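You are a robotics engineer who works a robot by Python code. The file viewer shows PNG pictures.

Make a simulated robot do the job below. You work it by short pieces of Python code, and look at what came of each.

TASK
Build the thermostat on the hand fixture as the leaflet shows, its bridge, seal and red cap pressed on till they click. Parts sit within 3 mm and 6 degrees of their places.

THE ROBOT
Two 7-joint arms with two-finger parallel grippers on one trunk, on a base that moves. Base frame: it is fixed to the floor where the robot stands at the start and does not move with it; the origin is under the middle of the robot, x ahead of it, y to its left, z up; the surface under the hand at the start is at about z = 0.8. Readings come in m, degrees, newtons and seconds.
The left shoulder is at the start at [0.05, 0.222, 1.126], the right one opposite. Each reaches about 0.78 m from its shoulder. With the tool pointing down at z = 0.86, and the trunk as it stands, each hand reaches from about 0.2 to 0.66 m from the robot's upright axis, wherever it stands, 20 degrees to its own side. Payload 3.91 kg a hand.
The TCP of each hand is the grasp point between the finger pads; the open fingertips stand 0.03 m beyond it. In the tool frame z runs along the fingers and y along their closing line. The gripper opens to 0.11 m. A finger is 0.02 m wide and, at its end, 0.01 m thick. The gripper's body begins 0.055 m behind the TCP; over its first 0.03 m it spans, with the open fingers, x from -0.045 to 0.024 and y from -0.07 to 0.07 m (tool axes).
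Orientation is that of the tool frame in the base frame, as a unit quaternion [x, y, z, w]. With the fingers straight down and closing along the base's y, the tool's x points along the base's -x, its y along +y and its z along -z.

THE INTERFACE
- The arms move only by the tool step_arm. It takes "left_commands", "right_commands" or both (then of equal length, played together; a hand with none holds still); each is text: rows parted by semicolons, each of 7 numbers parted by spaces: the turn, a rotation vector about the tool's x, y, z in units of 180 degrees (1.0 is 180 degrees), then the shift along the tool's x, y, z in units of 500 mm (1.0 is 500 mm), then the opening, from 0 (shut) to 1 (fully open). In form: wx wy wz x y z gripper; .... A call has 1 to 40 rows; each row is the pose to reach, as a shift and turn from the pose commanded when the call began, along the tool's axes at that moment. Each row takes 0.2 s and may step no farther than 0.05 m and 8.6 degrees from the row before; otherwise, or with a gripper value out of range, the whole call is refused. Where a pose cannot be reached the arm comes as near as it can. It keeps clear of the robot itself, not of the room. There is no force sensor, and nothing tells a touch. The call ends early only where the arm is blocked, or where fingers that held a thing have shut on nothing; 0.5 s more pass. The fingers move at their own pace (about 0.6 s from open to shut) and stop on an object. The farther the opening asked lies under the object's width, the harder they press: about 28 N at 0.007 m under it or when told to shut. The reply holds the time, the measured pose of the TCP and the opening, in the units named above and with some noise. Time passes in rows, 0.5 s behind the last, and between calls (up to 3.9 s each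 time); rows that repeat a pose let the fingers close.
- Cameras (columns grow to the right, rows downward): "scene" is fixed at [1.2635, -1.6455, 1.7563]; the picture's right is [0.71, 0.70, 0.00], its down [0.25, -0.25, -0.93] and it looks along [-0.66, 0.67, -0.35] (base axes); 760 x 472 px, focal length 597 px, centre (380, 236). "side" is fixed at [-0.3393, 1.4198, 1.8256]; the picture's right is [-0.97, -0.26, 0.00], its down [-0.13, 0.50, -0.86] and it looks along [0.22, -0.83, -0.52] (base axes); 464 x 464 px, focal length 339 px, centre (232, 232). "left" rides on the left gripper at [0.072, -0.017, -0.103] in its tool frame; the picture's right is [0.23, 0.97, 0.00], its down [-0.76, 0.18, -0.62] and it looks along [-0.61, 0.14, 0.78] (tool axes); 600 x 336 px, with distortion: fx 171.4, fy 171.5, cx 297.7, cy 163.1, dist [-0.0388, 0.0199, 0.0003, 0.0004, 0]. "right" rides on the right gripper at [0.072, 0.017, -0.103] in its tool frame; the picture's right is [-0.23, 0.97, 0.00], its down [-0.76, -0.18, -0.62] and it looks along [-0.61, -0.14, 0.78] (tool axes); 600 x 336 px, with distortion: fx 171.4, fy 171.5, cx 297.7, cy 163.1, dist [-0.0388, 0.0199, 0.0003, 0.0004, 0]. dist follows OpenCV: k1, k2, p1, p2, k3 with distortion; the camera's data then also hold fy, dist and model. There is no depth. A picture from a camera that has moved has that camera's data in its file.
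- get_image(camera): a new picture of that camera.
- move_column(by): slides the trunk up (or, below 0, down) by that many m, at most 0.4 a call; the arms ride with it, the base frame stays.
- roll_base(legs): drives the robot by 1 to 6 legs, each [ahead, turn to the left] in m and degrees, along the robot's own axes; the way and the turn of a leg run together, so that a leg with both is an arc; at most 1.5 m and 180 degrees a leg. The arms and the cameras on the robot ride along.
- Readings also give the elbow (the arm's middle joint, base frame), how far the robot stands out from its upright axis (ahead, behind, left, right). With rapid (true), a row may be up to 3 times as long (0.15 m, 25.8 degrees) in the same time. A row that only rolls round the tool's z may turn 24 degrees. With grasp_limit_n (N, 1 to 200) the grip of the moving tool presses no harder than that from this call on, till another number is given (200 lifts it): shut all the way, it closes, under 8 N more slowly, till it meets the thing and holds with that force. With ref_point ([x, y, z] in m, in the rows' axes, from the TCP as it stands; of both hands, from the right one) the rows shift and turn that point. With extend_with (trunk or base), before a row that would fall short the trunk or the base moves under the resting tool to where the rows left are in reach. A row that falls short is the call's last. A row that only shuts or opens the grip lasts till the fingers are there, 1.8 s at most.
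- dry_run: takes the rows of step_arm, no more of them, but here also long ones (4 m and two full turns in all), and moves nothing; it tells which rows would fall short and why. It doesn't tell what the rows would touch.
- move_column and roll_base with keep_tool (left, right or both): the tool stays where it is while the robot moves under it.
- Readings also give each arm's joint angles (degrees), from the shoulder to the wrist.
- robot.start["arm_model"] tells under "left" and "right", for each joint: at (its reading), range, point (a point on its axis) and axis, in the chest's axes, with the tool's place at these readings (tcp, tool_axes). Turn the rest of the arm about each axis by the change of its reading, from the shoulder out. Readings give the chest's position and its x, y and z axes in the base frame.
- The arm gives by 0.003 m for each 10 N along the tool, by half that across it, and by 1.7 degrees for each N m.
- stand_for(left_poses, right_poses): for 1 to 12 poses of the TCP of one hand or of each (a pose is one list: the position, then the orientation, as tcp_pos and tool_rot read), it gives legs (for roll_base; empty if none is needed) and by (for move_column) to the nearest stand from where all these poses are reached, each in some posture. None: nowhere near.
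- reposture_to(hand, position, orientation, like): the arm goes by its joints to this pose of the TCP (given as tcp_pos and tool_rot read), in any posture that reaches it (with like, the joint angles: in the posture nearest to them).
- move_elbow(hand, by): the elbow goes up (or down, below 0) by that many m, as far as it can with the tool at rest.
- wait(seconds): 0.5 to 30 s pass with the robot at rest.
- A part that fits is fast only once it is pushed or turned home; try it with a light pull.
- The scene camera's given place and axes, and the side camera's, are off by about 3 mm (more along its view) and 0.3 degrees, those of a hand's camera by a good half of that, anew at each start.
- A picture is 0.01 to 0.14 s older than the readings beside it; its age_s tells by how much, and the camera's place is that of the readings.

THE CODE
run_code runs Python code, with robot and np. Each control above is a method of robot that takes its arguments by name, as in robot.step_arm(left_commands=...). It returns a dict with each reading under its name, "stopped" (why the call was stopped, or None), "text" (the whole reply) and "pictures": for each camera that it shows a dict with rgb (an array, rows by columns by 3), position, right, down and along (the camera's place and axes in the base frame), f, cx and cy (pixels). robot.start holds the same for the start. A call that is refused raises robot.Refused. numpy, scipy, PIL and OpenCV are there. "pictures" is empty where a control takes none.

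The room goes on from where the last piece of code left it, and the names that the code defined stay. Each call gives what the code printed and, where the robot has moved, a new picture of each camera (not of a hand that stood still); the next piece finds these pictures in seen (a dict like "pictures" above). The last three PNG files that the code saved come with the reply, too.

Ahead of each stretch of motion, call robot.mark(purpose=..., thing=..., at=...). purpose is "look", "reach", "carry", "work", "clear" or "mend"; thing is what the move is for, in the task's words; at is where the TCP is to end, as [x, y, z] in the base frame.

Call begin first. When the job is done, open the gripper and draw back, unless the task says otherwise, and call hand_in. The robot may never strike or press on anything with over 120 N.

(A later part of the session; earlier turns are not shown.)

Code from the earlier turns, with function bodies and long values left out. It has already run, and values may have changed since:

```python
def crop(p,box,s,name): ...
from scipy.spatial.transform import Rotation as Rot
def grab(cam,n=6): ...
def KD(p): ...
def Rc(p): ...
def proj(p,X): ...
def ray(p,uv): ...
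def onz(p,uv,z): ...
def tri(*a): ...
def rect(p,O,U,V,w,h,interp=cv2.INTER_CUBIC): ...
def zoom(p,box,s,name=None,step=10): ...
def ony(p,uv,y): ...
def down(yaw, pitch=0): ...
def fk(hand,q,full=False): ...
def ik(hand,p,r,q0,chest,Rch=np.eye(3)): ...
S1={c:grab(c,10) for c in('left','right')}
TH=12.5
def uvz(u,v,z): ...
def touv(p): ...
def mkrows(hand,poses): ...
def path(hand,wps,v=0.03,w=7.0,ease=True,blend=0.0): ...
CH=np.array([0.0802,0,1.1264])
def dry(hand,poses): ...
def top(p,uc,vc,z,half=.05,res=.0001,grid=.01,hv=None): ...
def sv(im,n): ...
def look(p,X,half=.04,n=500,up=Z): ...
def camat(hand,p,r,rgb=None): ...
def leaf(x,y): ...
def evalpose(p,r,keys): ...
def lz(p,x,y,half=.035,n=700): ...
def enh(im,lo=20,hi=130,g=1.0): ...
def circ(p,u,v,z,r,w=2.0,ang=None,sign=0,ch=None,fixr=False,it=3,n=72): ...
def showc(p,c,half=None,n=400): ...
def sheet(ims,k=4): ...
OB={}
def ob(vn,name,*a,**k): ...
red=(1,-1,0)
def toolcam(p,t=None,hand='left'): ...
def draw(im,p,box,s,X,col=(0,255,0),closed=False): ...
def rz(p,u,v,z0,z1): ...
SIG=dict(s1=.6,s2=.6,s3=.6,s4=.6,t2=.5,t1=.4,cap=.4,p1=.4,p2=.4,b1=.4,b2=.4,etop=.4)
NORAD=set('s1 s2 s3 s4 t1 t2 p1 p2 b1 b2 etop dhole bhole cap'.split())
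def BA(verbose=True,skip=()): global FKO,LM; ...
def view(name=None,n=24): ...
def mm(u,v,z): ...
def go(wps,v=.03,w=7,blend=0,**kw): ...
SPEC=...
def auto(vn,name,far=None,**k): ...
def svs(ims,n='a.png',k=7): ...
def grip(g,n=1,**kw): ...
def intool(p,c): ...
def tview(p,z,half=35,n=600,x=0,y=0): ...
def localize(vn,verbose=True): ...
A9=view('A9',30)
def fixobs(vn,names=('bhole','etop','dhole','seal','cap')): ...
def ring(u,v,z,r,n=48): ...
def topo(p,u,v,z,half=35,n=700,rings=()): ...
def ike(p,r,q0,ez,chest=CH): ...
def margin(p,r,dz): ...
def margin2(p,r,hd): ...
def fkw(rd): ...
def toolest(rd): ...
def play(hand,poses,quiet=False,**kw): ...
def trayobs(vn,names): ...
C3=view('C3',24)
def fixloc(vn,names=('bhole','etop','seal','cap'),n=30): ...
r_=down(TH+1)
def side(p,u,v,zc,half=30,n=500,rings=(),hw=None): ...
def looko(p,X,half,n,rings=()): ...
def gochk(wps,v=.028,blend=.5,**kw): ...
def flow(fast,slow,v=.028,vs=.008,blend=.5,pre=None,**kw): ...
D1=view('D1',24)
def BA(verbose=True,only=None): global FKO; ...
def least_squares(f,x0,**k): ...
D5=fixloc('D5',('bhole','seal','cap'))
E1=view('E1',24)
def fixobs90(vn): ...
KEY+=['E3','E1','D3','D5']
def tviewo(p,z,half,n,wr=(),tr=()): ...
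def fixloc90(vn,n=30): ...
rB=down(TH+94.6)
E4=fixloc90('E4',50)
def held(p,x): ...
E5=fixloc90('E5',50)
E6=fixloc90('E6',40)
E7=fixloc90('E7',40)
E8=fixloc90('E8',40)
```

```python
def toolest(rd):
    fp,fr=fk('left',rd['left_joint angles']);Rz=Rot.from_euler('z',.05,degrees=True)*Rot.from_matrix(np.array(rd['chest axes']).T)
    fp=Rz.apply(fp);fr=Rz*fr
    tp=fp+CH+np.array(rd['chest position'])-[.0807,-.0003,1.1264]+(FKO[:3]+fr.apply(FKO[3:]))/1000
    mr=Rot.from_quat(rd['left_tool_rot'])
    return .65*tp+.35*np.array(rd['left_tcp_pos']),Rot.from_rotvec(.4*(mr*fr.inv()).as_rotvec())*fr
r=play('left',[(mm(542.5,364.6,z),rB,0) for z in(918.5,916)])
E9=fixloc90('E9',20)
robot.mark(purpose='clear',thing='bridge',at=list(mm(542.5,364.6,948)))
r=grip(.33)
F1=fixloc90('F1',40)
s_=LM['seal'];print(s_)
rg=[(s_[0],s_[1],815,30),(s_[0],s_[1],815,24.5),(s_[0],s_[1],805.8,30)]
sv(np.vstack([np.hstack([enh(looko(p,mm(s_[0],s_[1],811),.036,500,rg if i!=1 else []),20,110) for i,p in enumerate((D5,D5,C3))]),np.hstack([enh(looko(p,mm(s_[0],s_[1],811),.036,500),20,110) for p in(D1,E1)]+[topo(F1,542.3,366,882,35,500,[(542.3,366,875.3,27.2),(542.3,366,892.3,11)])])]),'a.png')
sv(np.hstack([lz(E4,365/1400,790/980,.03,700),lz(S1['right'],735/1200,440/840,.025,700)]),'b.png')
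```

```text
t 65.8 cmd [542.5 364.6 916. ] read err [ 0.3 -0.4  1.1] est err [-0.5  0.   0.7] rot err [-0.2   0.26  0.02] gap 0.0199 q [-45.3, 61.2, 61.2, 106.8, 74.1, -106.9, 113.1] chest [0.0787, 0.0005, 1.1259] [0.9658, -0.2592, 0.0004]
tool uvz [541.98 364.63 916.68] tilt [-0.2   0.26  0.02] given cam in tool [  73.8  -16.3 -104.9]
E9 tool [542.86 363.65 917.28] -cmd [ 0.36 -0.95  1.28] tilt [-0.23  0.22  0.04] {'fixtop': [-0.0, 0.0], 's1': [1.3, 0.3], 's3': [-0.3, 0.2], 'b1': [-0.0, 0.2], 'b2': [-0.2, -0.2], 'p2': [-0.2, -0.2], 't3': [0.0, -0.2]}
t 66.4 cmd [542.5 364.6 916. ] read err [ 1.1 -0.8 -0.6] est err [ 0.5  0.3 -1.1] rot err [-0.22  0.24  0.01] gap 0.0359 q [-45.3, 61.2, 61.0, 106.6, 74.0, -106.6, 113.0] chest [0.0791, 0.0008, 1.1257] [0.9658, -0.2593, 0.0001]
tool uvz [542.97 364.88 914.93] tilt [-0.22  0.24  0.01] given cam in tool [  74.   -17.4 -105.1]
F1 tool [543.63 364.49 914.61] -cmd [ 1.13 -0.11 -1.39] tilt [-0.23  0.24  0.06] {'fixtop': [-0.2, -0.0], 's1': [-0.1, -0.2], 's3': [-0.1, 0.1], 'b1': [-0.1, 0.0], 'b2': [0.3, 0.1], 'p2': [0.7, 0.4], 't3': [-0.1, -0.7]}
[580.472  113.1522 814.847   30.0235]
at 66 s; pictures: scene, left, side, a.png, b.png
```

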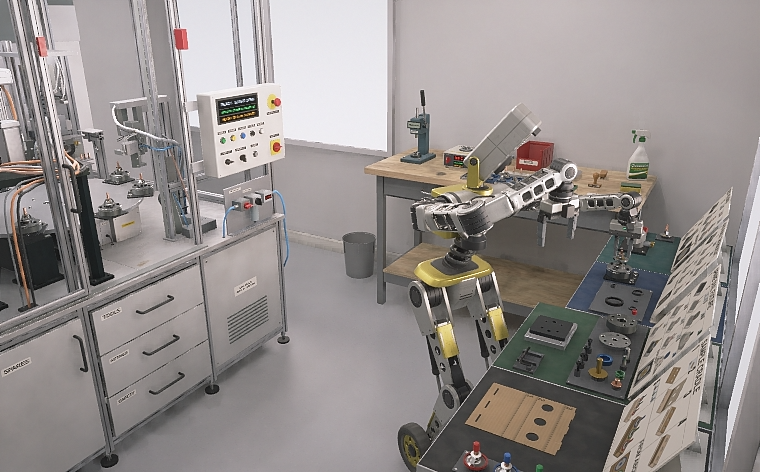

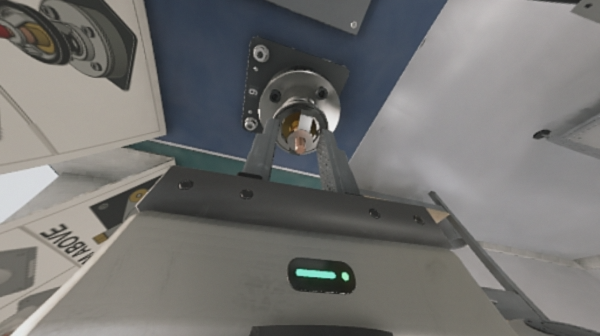

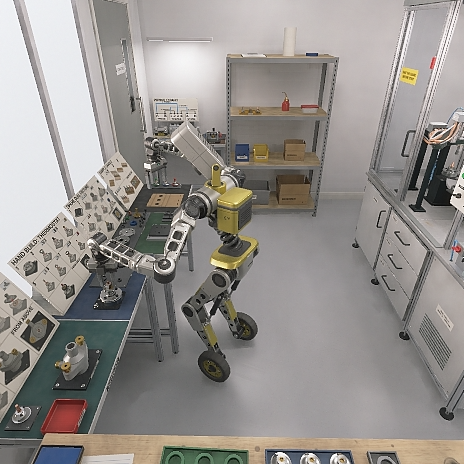

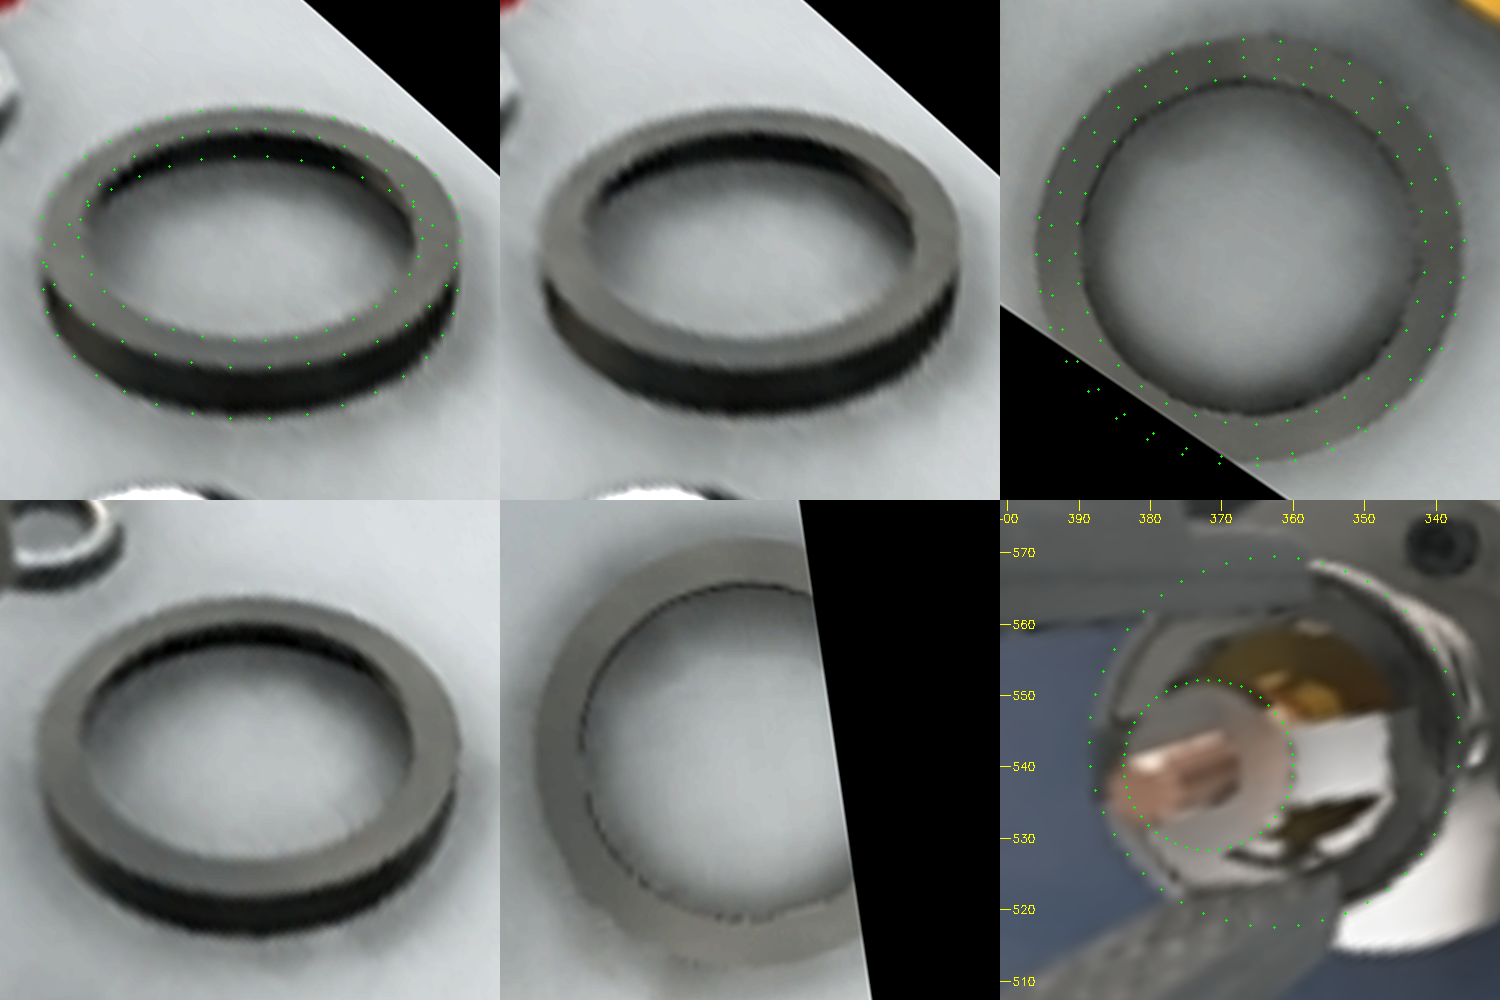

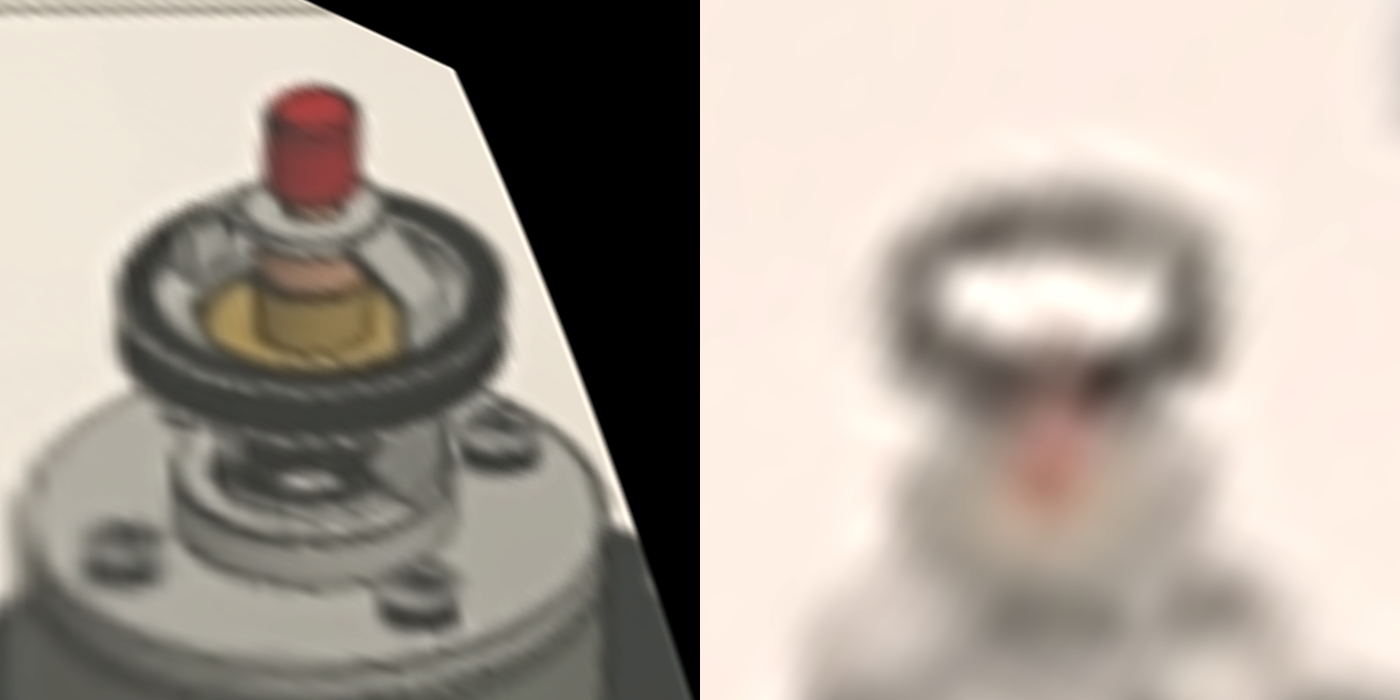

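```python
for yw in(15,20,25,30,40): print(yw,proj(camat('left',mm(580.5,113,838),down(TH+yw)),np.array([mm(542,366,840),mm(542,366,907)])).round(0).tolist())
rS=down(TH+22)
robot.mark(purpose='reach',thing='seal',at=list(mm(580.5,113.2,838)))
r=flow([(546,335,950,85,.45),(574,150,900,30,.66),(580.5,113.0,862,22,.66)],[(580.5,113.0,838.3,22,.66)],pre=[(542.5,364.6,945,94.6,.33)],vs=.009)
G1=view('G1',30)
ims=[auto('G1','cap'),auto('G1','t2'),auto('G1','t3'),auto('G1','seal',ang=[(-15,75)],fixr=True)]
localize('G1');svs(ims)
sv(np.hstack([enh(tview(G1,23.5,45,600),20,120),look(G1,mm(542,366,872),.045,600)]),'b.png')
```

```text
15 [[530.0, 223.0], [695.0, 334.0]]
20 [[505.0, 233.0], [618.0, 329.0]]
25 [[483.0, 241.0], [566.0, 326.0]]
30 [[463.0, 248.0], [526.0, 326.0]]
40 [[427.0, 259.0], [467.0, 328.0]]
t 70.8 cmd [580.5 113.  838.3] read err [-0.4 -1.5 -0.5] est err [-1.2 -0.2 -0.9] rot err [0.1  0.02 0.08] gap 0.0729 q [-55.3, 121.4, 24.4, 109.4, 97.1, -52.1, 87.7] chest [0.0791, 0.0009, 1.1254] [0.9658, -0.2592, 0.0]
tool uvz [579.29 112.83 837.35] tilt [0.1  0.02 0.08] given cam in tool [  73.9  -18.4 -103.7]
G1 tool [580.3  112.02 837.69] -cmd [-0.2  -0.98 -0.61] tilt [0.2  0.07 0.07] {'cap': [1.6, -0.7], 't2': [-0.2, 0.3], 't3': [0.2, 0.5], 'seal': [-0.6, -0.0]}
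at 71 s; pictures: scene, left, side, a.png, b.png
```

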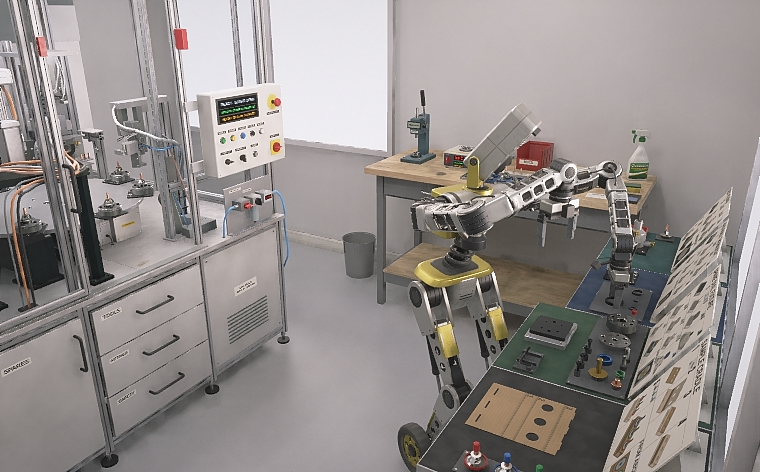

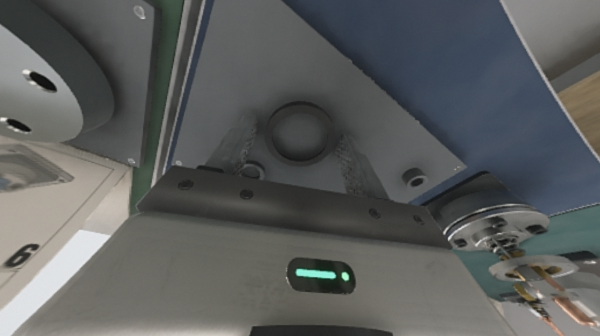

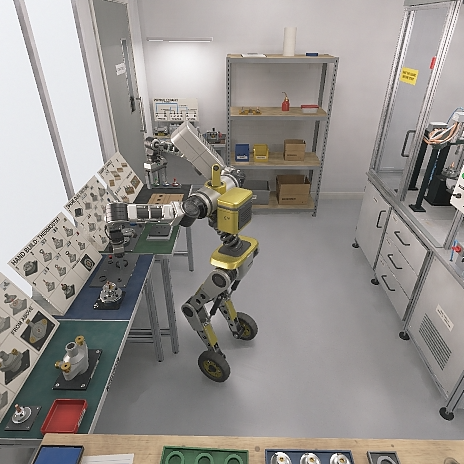

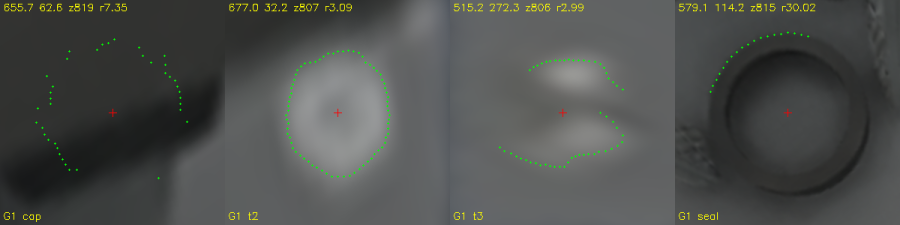

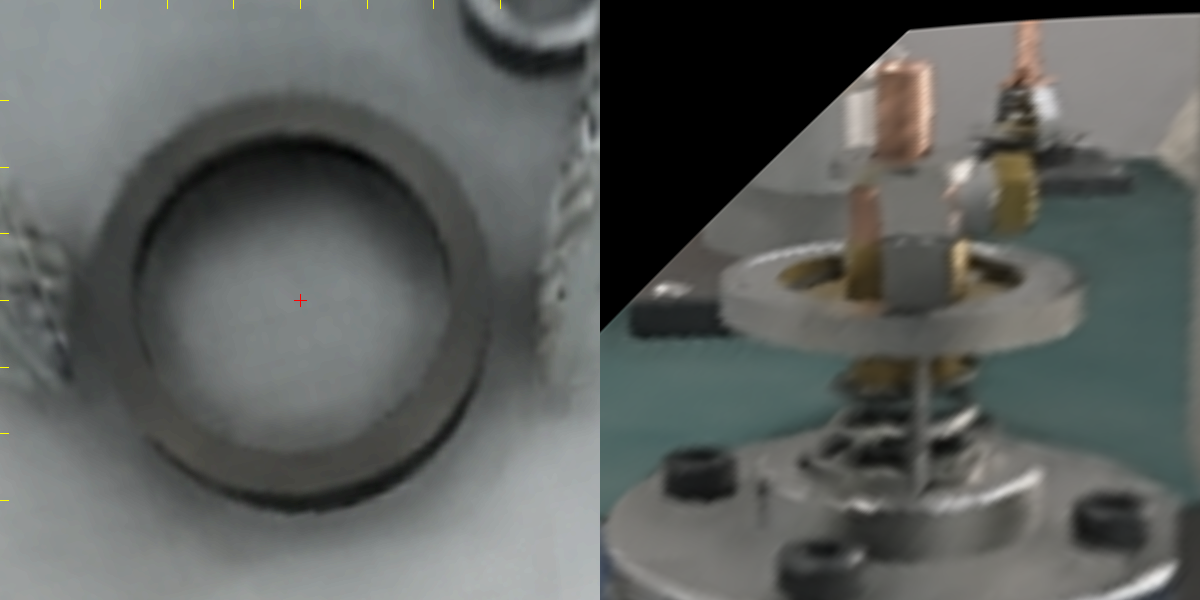

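```python
OB.pop(('G1','cap'))
p_=mm(580.7,113.9,838.3)
r=play('left',[(p_,rS,.6),(p_,rS,0)],grasp_limit_n=25)
G2=view('G2',30)
if .052<r['left_finger_gap']<.063:
    robot.mark(purpose='carry',thing='seal',at=list(mm(542,365.7,902)))
    r=flow([(574,160,905,18,0),(548,305,950,4,0),(541.6,365.7,950,1,0),(541.6,365.7,935,1,0)],[(541.6,365.7,910.5,1,0)],pre=[(580.7,113.9,848,22,0)],vs=.007,blend=.4)
    G3=view('G3',40)
    ims=[auto('G3','s3'),auto('G3','s4'),auto('G3','cap'),auto('G3','t3'),auto('G3','fixtop',ang=[(90,130),(225,262)])]
    localize('G3');svs(ims)
    sv(np.hstack([enh(tview(G2,23,40,500),20,120),tview(G3,23,40,500),topo(G3,542.3,366,875.3,40,500,[(542.3,366,875.3,18.3),(542.3,366,892.3,11),(542.3,366,907,3.7)])]),'b.png')
```

```text
t 71.8 cmd [580.7 113.9 838.3] read err [-1.  -0.4  0. ] est err [-1.8  0.  -0.5] rot err [ 0.1  -0.01  0.02] gap 0.0593 q [-55.1, 121.2, 24.3, 109.6, 96.9, -52.2, 87.7] chest [0.0792, 0.0009, 1.1254] [0.9658, -0.2592, 0.0]
tool uvz [578.91 113.94 837.77] tilt [ 0.1  -0.01  0.02] given cam in tool [  73.7  -18.9 -104.2]
t 76.0 cmd [541.6 365.7 910.5] read err [0.1 0.1 0.3] est err [-0.7  1.  -0.5] rot err [-0.07 -0.12  0.01] gap 0.0593 q [-47.9, 60.9, 61.7, 107.1, 74.2, -104.5, 19.4] chest [0.0792, 0.0009, 1.1261] [0.9658, -0.2592, 0.0]
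tool uvz [540.93 366.75 909.96] tilt [-0.07 -0.12  0.01] given cam in tool [  72.7  -18.7 -104.6]
G3 tool [541.65 365.79 910.45] -cmd [ 0.05  0.09 -0.05] tilt [-0.04 -0.09 -0.05] {'s3': [0.4, -0.4], 's4': [-0.0, 0.1], 'cap': [0.1, -0.2], 't3': [-0.2, -0.3], 'fixtop': [-0.1, 0.6]}
at 76 s; pictures: scene, left, side, a.png, b.png
```

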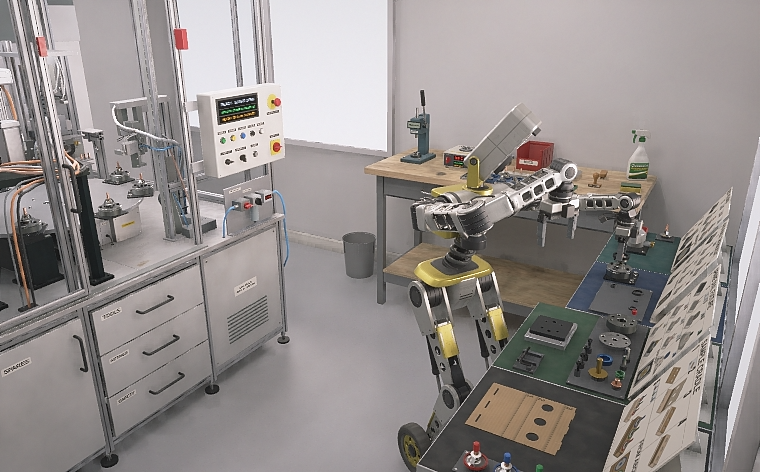

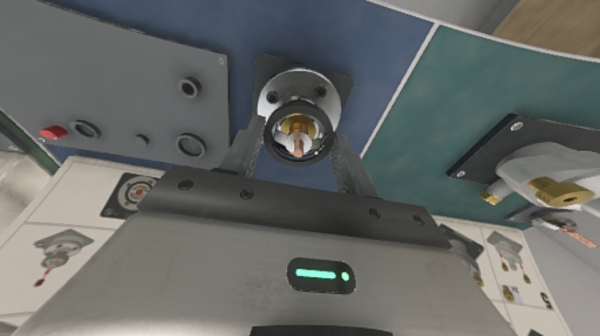

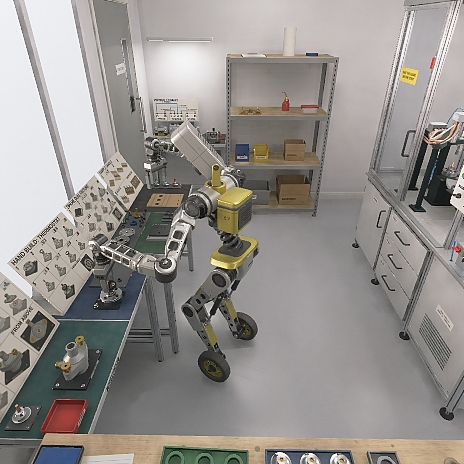

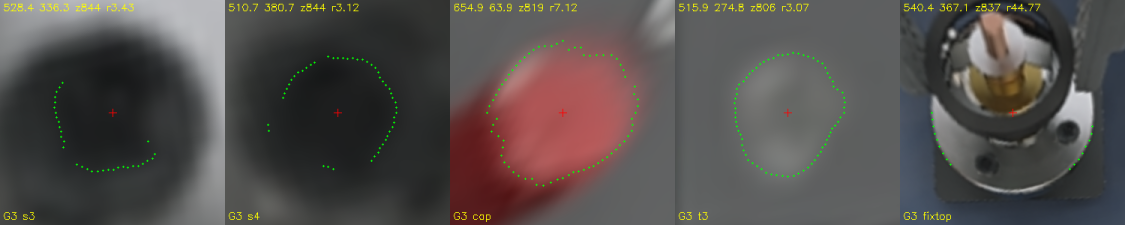

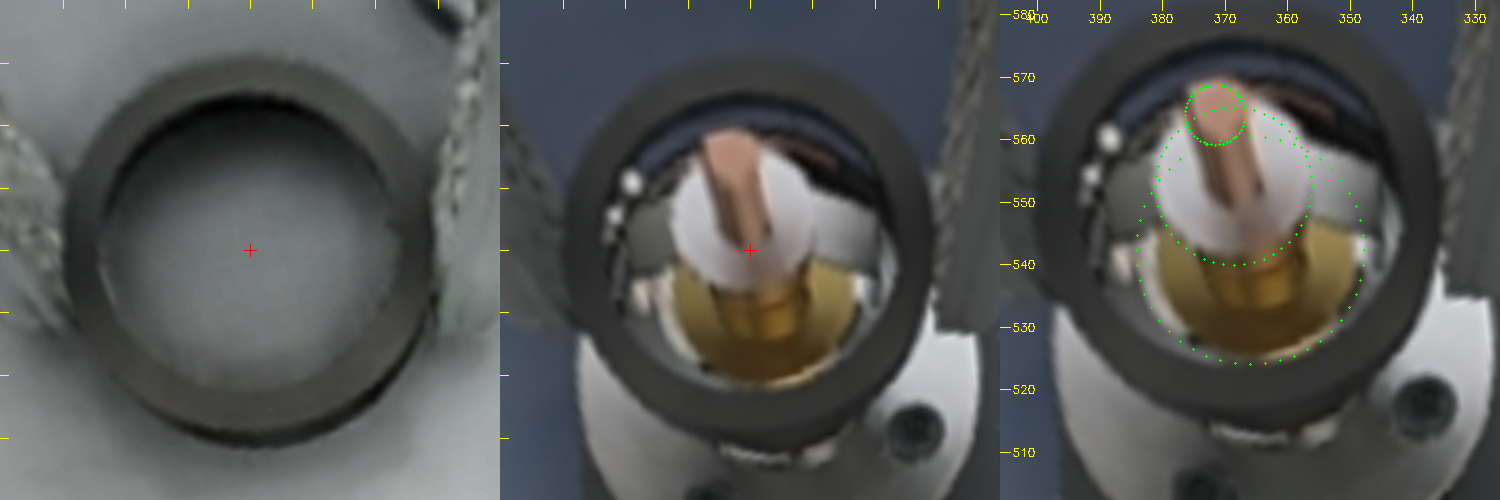

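```python
def fkw(rd):
    fp,fr=fk('left',rd['left_joint angles'])
    if 'chest axes' not in rd: return fp,fr
    Rz=Rot.from_euler('z',.05,degrees=True)*Rot.from_matrix(np.array(rd['chest axes']).T)
    return Rz.apply(fp)+np.array(rd['chest position'])-[.0807,-.0003,1.1264],Rz*fr
LM['hub']=np.array([543,365.6,893,11]);SPEC['hub']=dict(sign=0,w=1.3)
LM['pin2']=np.array([543,365.6,907,3.7]);SPEC['pin2']=dict(sign=-1,ch=red,w=1.3);NORAD.add('pin2');SIG['pin2']=.3
ims=[auto('G3','hub',ang=[(40,330)]),auto('F1','hub',ang=[(130,420)]),auto('G3','pin2',100),auto('F1','pin2',100)]
svs(ims)
KEY+=['F1','G3','G1']
BA('fixtop hub pin2'.split(),only=KEY)
print(touv(G3['tool'][0])*1000)
def tcirc(p,x,y,z,r,**k):
    X=touv(p['tool'][0]+p['tool'][1].apply(np.array([x,y,z])/1000))*1000
    c=circ(p,*X,r,**k);return intool(p,c).round(2),round(c['r'],2),round(c['mad'],2),round(c['u'],2),round(c['v'],2)
print(tcirc(G3,-1,0,23,30,sign=1,ang=[(-60,60)],w=1.5,fixr=True),tcirc(G3,-1,0,23,24,sign=-1,ang=[(100,280)],w=1.5))
print(tcirc(G2,-1,0,23,30,sign=1,ang=[(-40,80)],w=1.5,fixr=True),tcirc(G2,-1,0,23,24,sign=1,ang=[(-30,90)],w=1.5,fixr=True))
h=LM['hub'];pn=LM['pin2']
sv(np.hstack([looko(G1,mm(542,366,878),.04,750,[(*h[:2],875.3,27),(*h[:2],868.3,27),tuple(h),tuple(pn),(*LM['nest'][:3],21.3)]),topo(F1,542.3,366,882,35,750,[(*h[:2],875.3,27),tuple(h),tuple(pn)])]),'b.png')
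```

```text
cost 105.0 905 mount [ 0.71 -0.79 -0.6  -0.07 -0.28 -0.09] fk [ 0.37 -0.1  -0.33  0.53  0.03  0.01] [ 0.41 -0.29  0.2   0.   -0.03 -0.03]
fixtop [541.98 366.18 836.94  45.07] {'A1': [0.1, 0.0], 'A3': [-0.1, -0.1], 'A4': [-0.3, -0.2], 'A6': [0.1, 0.0], 'A8': [0.0, 0.2], 'B3': [-0.1, 0.1], 'C5': [0.0, 0.0], 'C9': [-0.0, 0.6], 'D1': [0.2, -0.2], 'D3': [0.3, -0.2], 'D5': [0.0, 0.2], 'E3': [0.3, 0.1], 'F1': [-0.0, -0.2], 'G3': [-0.1, 0.8]}
hub [542.7  365.57 893.47  11.24] {'F1': [-0.1, 0.2], 'G3': [-0.1, -0.2]}
pin2 [542.36 365.26 907.38   3.73] {'F1': [-0.0, 0.0], 'G3': [-0.0, -0.0]}
[541.4238 365.7525 910.1744]
(array([-1.48, -0.05, 23.  ]), 30, np.float64(0.11), np.float64(542.96), np.float64(365.7)) (array([-1.42,  0.05, 23.  ]), np.float64(23.96), np.float64(0.09), np.float64(542.9), np.float64(365.8))
(array([-1.36,  0.17, 23.  ]), 30, np.float64(0.09), np.float64(580.11), np.float64(114.65)) (array([-1.03,  0.32, 23.  ]), 24, np.float64(0.09), np.float64(579.75), np.float64(114.67))
at 76 s; pictures: a.png, b.png
```

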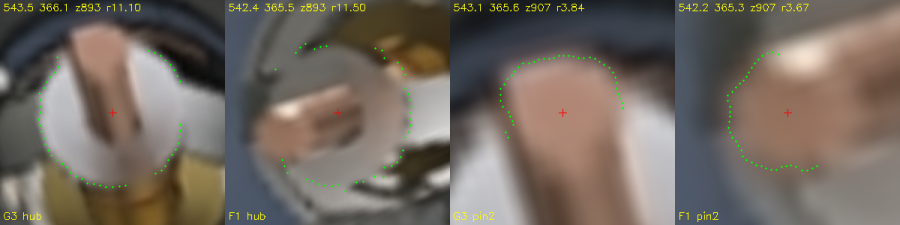

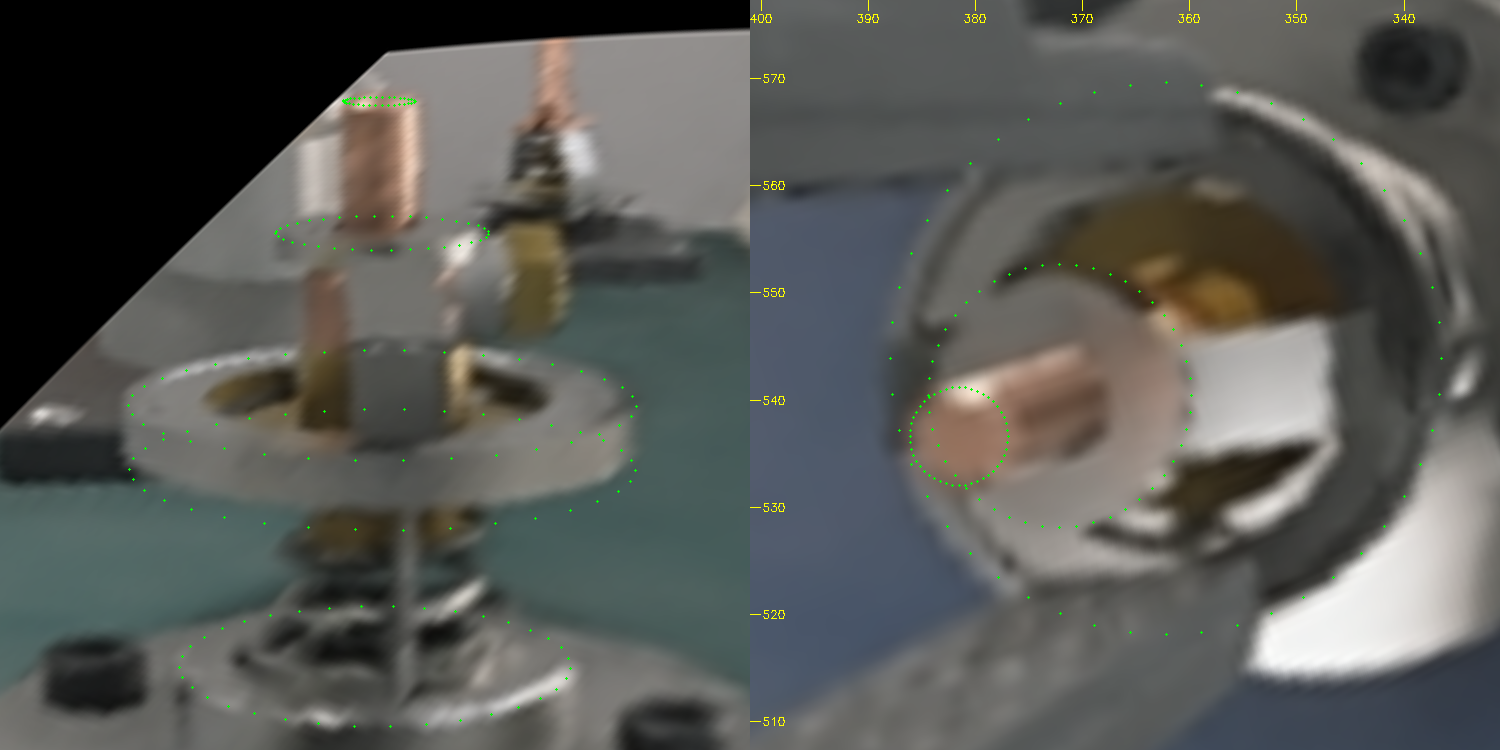

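```python
def fixloc0(vn,n=30,cap=True):
    p=view(vn,n);[auto(vn,'s3'),auto(vn,'s4'),auto(vn,'t3'),auto(vn,'fixtop',ang=[(95,135),(225,262)],fixr=True)]
    if cap: auto(vn,'cap')
    localize(vn);return p
r=play('left',[(mm(540.9,365.3,z),r_,0) for z in(909.5,908,906.5,905,903.5,902.3)])
G4=fixloc0('G4')
print(held(G4,(-1.4,0,23)),tcirc(G4,-1,0,23,30,sign=1,ang=[(-60,60)],w=1.5,fixr=True),tcirc(G4,-1,0,23,24,sign=-1,ang=[(100,280)],w=1.5))
h=LM['hub'];pn=LM['pin2']
sv(np.hstack([tview(G3,23,40,500),tview(G4,23,40,500),topo(G4,542.3,366,875.3,40,500,[tuple(h),tuple(pn)])]),'b.png')
```

```text
t 77.5 cmd [540.9 365.3 902.3] read err [ 0.1  0.1 -0.7] est err [-0.7  0.7 -0.6] rot err [-0.01 -0.11  0.02] gap 0.0593 q [-48.0, 60.4, 60.5, 107.2, 73.6, -103.3, 19.4] chest [0.0791, 0.0008, 1.1261] [0.9658, -0.2592, 0.0]
tool uvz [540.17 366.   901.72] tilt [-0.01 -0.11  0.02] given cam in tool [  73.1  -18.4 -105.4]
G4 tool [540.32 365.28 902.37] -cmd [-0.58 -0.02  0.07] tilt [-0.02 -0.1   0.  ] {'s3': [-0.1, 0.1], 's4': [-0.4, 0.0], 't3': [-0.2, -0.2], 'fixtop': [0.1, 0.1], 'cap': [0.0, -0.1]}
[541.76 365.3  879.37] (array([-1.68,  0.1 , 23.  ]), 30, np.float64(0.11), np.float64(542.04), np.float64(365.4)) (array([-0.96, -0.06, 23.  ]), np.float64(23.69), np.float64(0.11), np.float64(541.33), np.float64(365.23))
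at 78 s; pictures: scene, left, side, b.png
```

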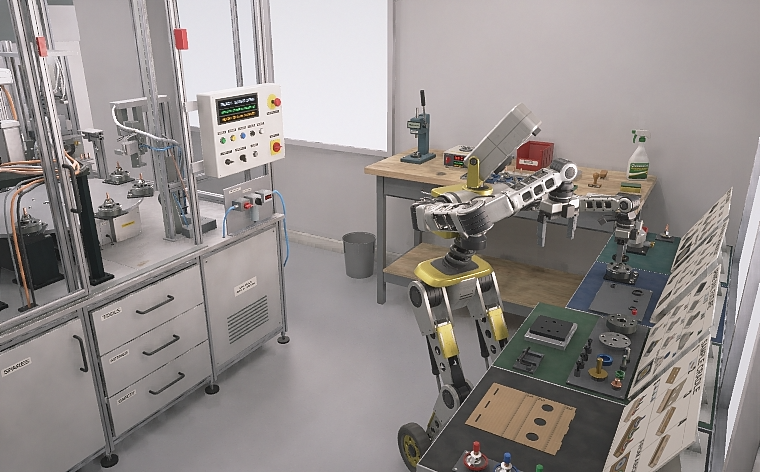

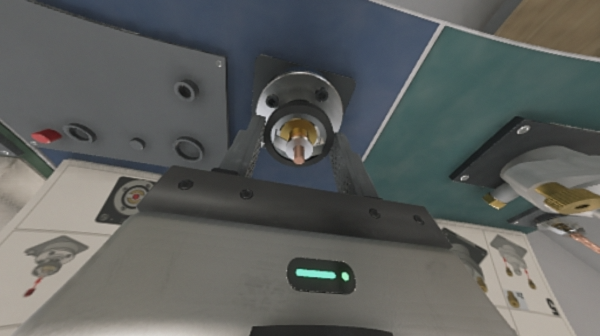

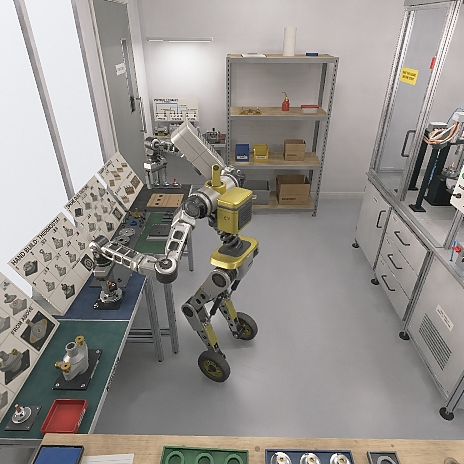

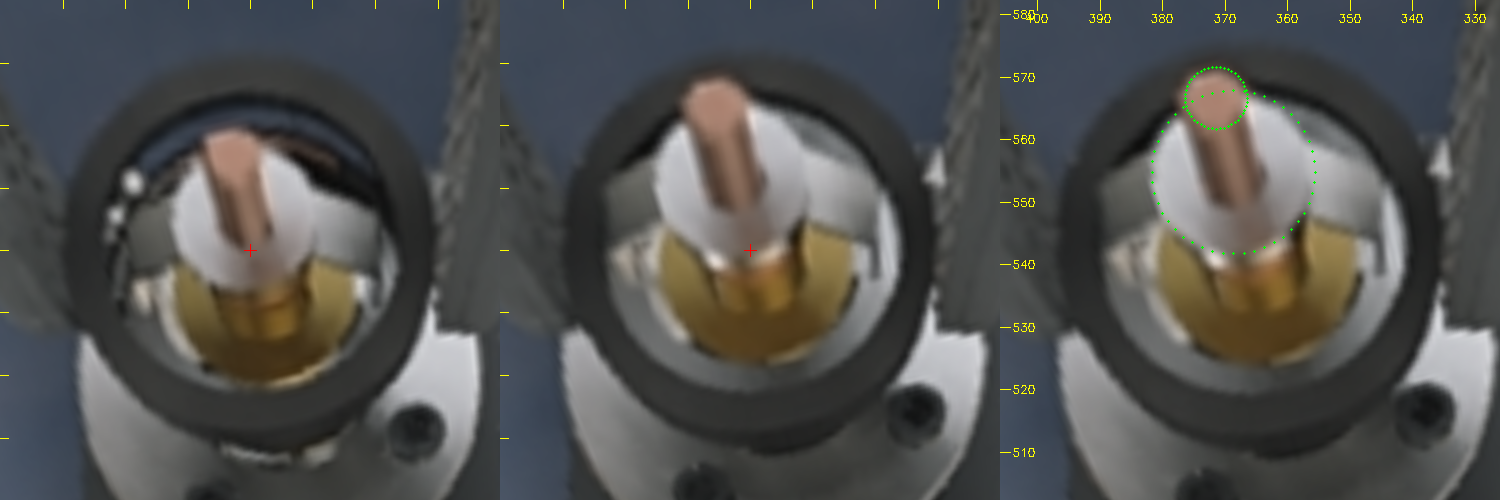

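```python
robot.mark(purpose='work',thing='seal',at=list(mm(541.2,365.5,900.5)))
r=play('left',[(mm(541.3,365.6,z),r_,0) for z in(900.3,897.5,894.5,892,890.8,890.8)])
G5=fixloc0('G5')
print(held(G5,(-1.4,0,23)),tcirc(G5,-1,0,23,30,sign=1,ang=[(-60,60)],w=1.5,fixr=True),tcirc(G5,-1,0,23,24,sign=-1,ang=[(100,280)],w=1.5))
sv(np.hstack([tview(G4,23,40,500),tview(G5,23,40,500),topo(G5,542.3,366,875.3,40,500,[tuple(h),tuple(pn)])]),'b.png')
```

```text
t 78.8 cmd [541.3 365.6 890.8] read err [ 0.8 -0.8  8.7] est err [ 0.4 -0.4  8. ] rot err [ 0.21 -0.46 -0.12] gap 0.0595 q [-47.8, 60.5, 59.6, 106.8, 73.1, -102.4, 19.2] chest [0.0786, -0.0009, 1.1255] [0.9659, -0.2591, 0.0012]
tool uvz [541.75 365.21 898.8 ] tilt [ 0.21 -0.46 -0.12] given cam in tool [  73.   -17.4 -105.6]
G5 tool [541.64 365.22 899.35] -cmd [ 0.34 -0.38  8.55] tilt [ 0.17 -0.48 -0.16] {'s3': [-0.3, -0.1], 's4': [-0.1, -0.0], 't3': [0.0, 0.1], 'fixtop': [0.1, 0.0], 'cap': [-0.1, -0.1]}
[543.24 365.31 876.36] (array([-2.36,  0.35, 23.01]), 30, np.float64(0.19), np.float64(544.19), np.float64(365.67)) (array([-1.91,  0.24, 23.01]), np.float64(24.14), np.float64(0.09), np.float64(543.75), np.float64(365.55))
at 79 s; pictures: scene, side, b.png
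```

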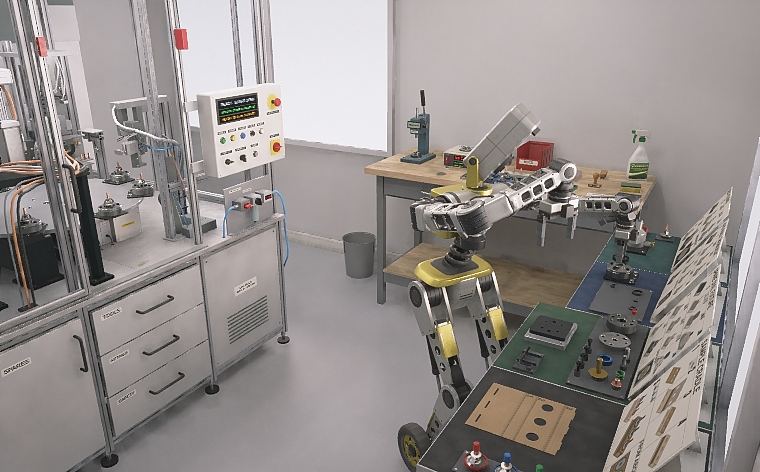

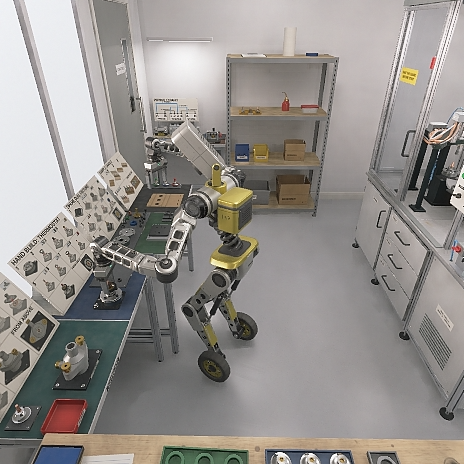

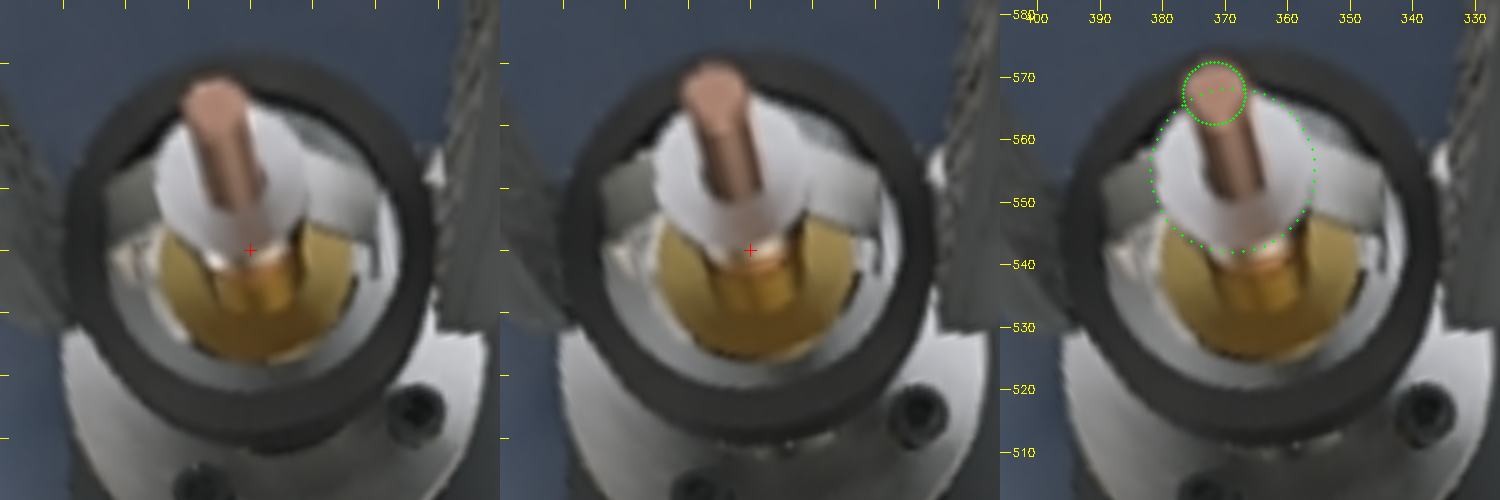

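```python
r=play('left',[(mm(541.2,365.6,z),r_,0) for z in(896.5,901.5,904)])
G6=fixloc0('G6')
print(held(G6,(-1.4,0,22)),tcirc(G6,-1,0,23,30,sign=1,ang=[(-60,60)],w=1.5,fixr=True),tcirc(G6,-1,0,23,24,sign=-1,ang=[(100,280)],w=1.5))
for p in(G4,G5,G6): print('pin in tool',tcirc(p,-.8 if p is not G4 else .8,0,-8,3.7,sign=-1,ch=red,ang=[(-90,110)],w=1.5))
sv(np.hstack([tview(G4,23,40,500),tview(G5,23,40,500),tview(G6,23,40,500)]),'b.png')
```

```text
t 79.8 cmd [541.2 365.6 904. ] read err [0.7 1.5 0.2] est err [-0.2  0.9  0.4] rot err [-0.06 -0.14  0.07] gap 0.0594 q [-47.6, 60.4, 60.8, 106.9, 73.6, -103.8, 19.1] chest [0.0797, -0.0008, 1.1266] [0.9658, -0.2592, -0.0001]
tool uvz [541.03 366.47 904.36] tilt [-0.06 -0.14  0.07] given cam in tool [  72.8  -17.4 -103.2]
G6 tool [541.   366.46 904.71] -cmd [-0.2   0.86  0.71] tilt [-0.01 -0.1   0.03] {'s3': [-0.2, -0.2], 's4': [-0.0, 0.4], 't3': [-0.2, -0.6], 'fixtop': [0.1, 0.3], 'cap': [0.1, -0.1]}
[542.44 366.48 882.71] (array([-2.33,  0.33, 23.  ]), 30, np.float64(0.12), np.float64(543.36), np.float64(366.83)) (array([-2.11,  0.32, 23.  ]), np.float64(24.2), np.float64(0.09), np.float64(543.15), np.float64(366.81))
pin in tool (array([ 0.8 , -0.36, -8.  ]), np.float64(3.78), np.float64(0.1), np.float64(539.51), np.float64(364.91))
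pin in tool (array([-1.05, -0.24, -8.  ]), np.float64(3.71), np.float64(0.1), np.float64(542.63), np.float64(364.97))
pin in tool (array([-1.2 , -0.07, -8.  ]), np.float64(3.81), np.float64(0.19), np.float64(542.19), np.float64(366.41))
at 80 s; pictures: scene, left, side, b.png
```

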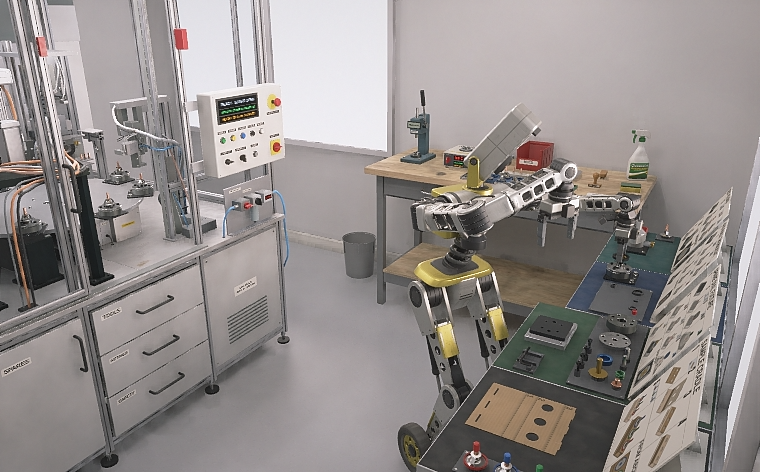

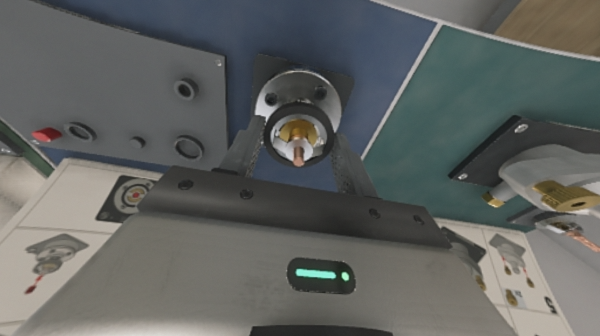

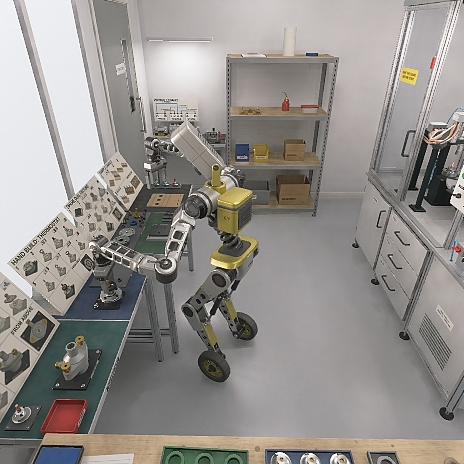

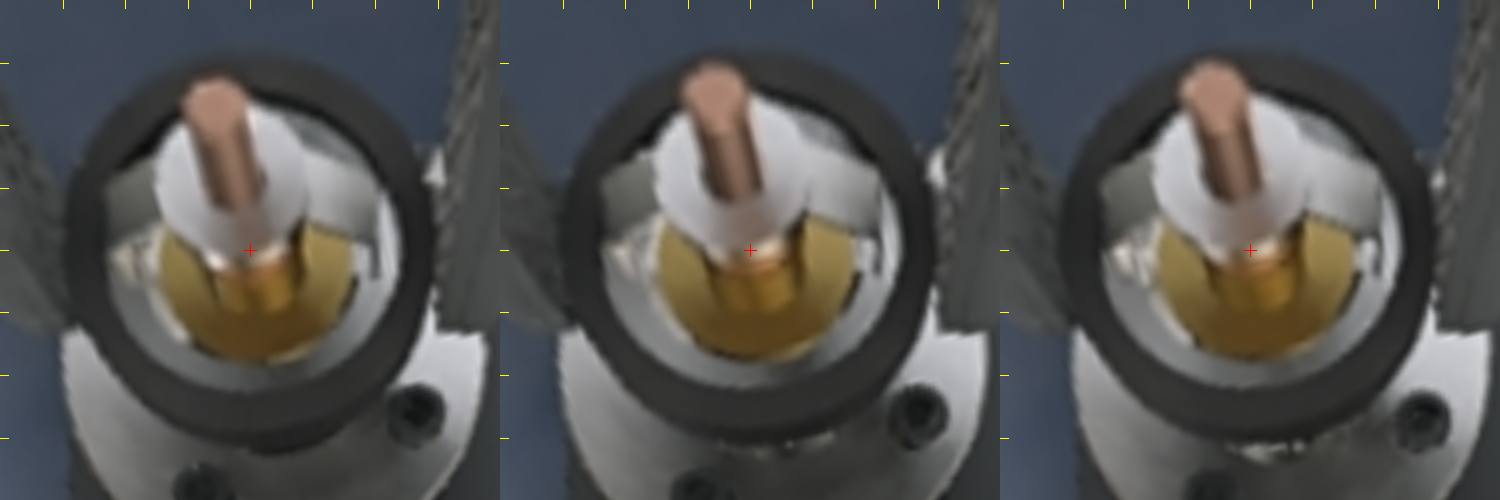

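```python
r=play('left',[(mm(540.9,365.5,z),r_,0) for z in(901.5,899,898.3)])
G7=fixloc0('G7',16)
robot.mark(purpose='clear',thing='seal',at=list(mm(540.9,365.5,948)))
r=grip(.66)
G8=fixloc0('G8',40)
for n,(x,k) in dict(hub=(LM['hub'],dict(w=1.3,ang=[(40,330)])),pin=(LM['pin2'],dict(w=1.3,sign=-1,ch=red,ang=[(-90,110)])),seal=((542.3,366,877.4,30),dict(w=1.5,sign=1,ang=[(-70,100)],fixr=True))).items():
    c=circ(G8,*x,**k);print(n,[round(c[k],2) for k in 'uvzr'])
print(LM['cap'])
for z in(810,811,812): print(z,[[round(c[k],1) for k in 'uvr'] for c in(circ(A9,642,98,z,9.5,w=2,sign=1,ang=[(-130,0)]),circ(G8,642,98,z,9.5,w=2.5,sign=1,ang=[(-130,20)]))])
sv(np.hstack([enh(topo(G8,648,82,811,35,600,[(642,98,811,12.5)]),20,140),topo(G8,542.3,366,877.4,40,600,[(542.2,366,877.4,30)])]),'a.png')
```

```text
t 80.6 cmd [540.9 365.5 898.3] read err [-0.2  0.1  2.2] est err [-0.8 -0.1  1.7] rot err [ 0.15 -0.4  -0.07] gap 0.0594 q [-47.7, 60.0, 60.0, 107.3, 72.9, -102.9, 19.2] chest [0.0794, -0.001, 1.1268] [0.9658, -0.2591, 0.0002]
tool uvz [540.09 365.39 899.96] tilt [ 0.15 -0.4  -0.07] given cam in tool [  72.2  -17.1 -104. ]
G7 tool [540.36 365.66 900.16] -cmd [-0.54  0.16  1.86] tilt [ 0.2  -0.36 -0.04] {'s3': [0.3, -0.3], 's4': [-0.2, -0.0], 't3': [-0.4, -0.2], 'fixtop': [0.1, 0.2], 'cap': [0.2, -0.1]}
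t 81.1 cmd [540.9 365.5 898.3] read err [-0.8  1.2  0.2] est err [-1.8 -0.  -0.3] rot err [-0.04  0.08 -0.01] gap 0.0733 q [-47.7, 60.0, 59.7, 107.1, 73.2, -103.0, 19.2] chest [0.0795, -0.0009, 1.1267] [0.9658, -0.2592, 0.0]
tool uvz [539.11 365.47 897.96] tilt [-0.04  0.08 -0.01] given cam in tool [  72.2  -18.6 -103.6]
G8 tool [539.82 365.49 898.08] -cmd [-1.08 -0.01 -0.22] tilt [-0.03  0.06 -0.08] {'s3': [-0.1, -0.1], 's4': [-0.4, -0.1], 't3': [0.4, -0.0], 'fixtop': [-0.0, 0.2], 'cap': [-0.1, -0.1]}
hub [np.float64(542.01), np.float64(366.45), np.float64(893.47), np.float64(11.02)]
pin [np.float64(541.35), np.float64(366.35), np.float64(907.38), np.float64(4.14)]
seal [np.float64(542.65), np.float64(366.68), 877.4, 30]
[655.4338  62.5003 818.502    7.096 ]
810 [[np.float64(643.5), np.float64(98.5), np.float64(10.9)], [np.float64(644.7), np.float64(96.1), np.float64(9.3)]]
811 [[np.float64(643.0), np.float64(98.8), np.float64(11.0)], [np.float64(643.7), np.float64(97.4), np.float64(9.3)]]
812 [[np.float64(642.6), np.float64(99.1), np.float64(11.0)], [np.float64(642.8), np.float64(98.7), np.float64(9.2)]]
at 81 s; pictures: scene, left, side, a.png
```

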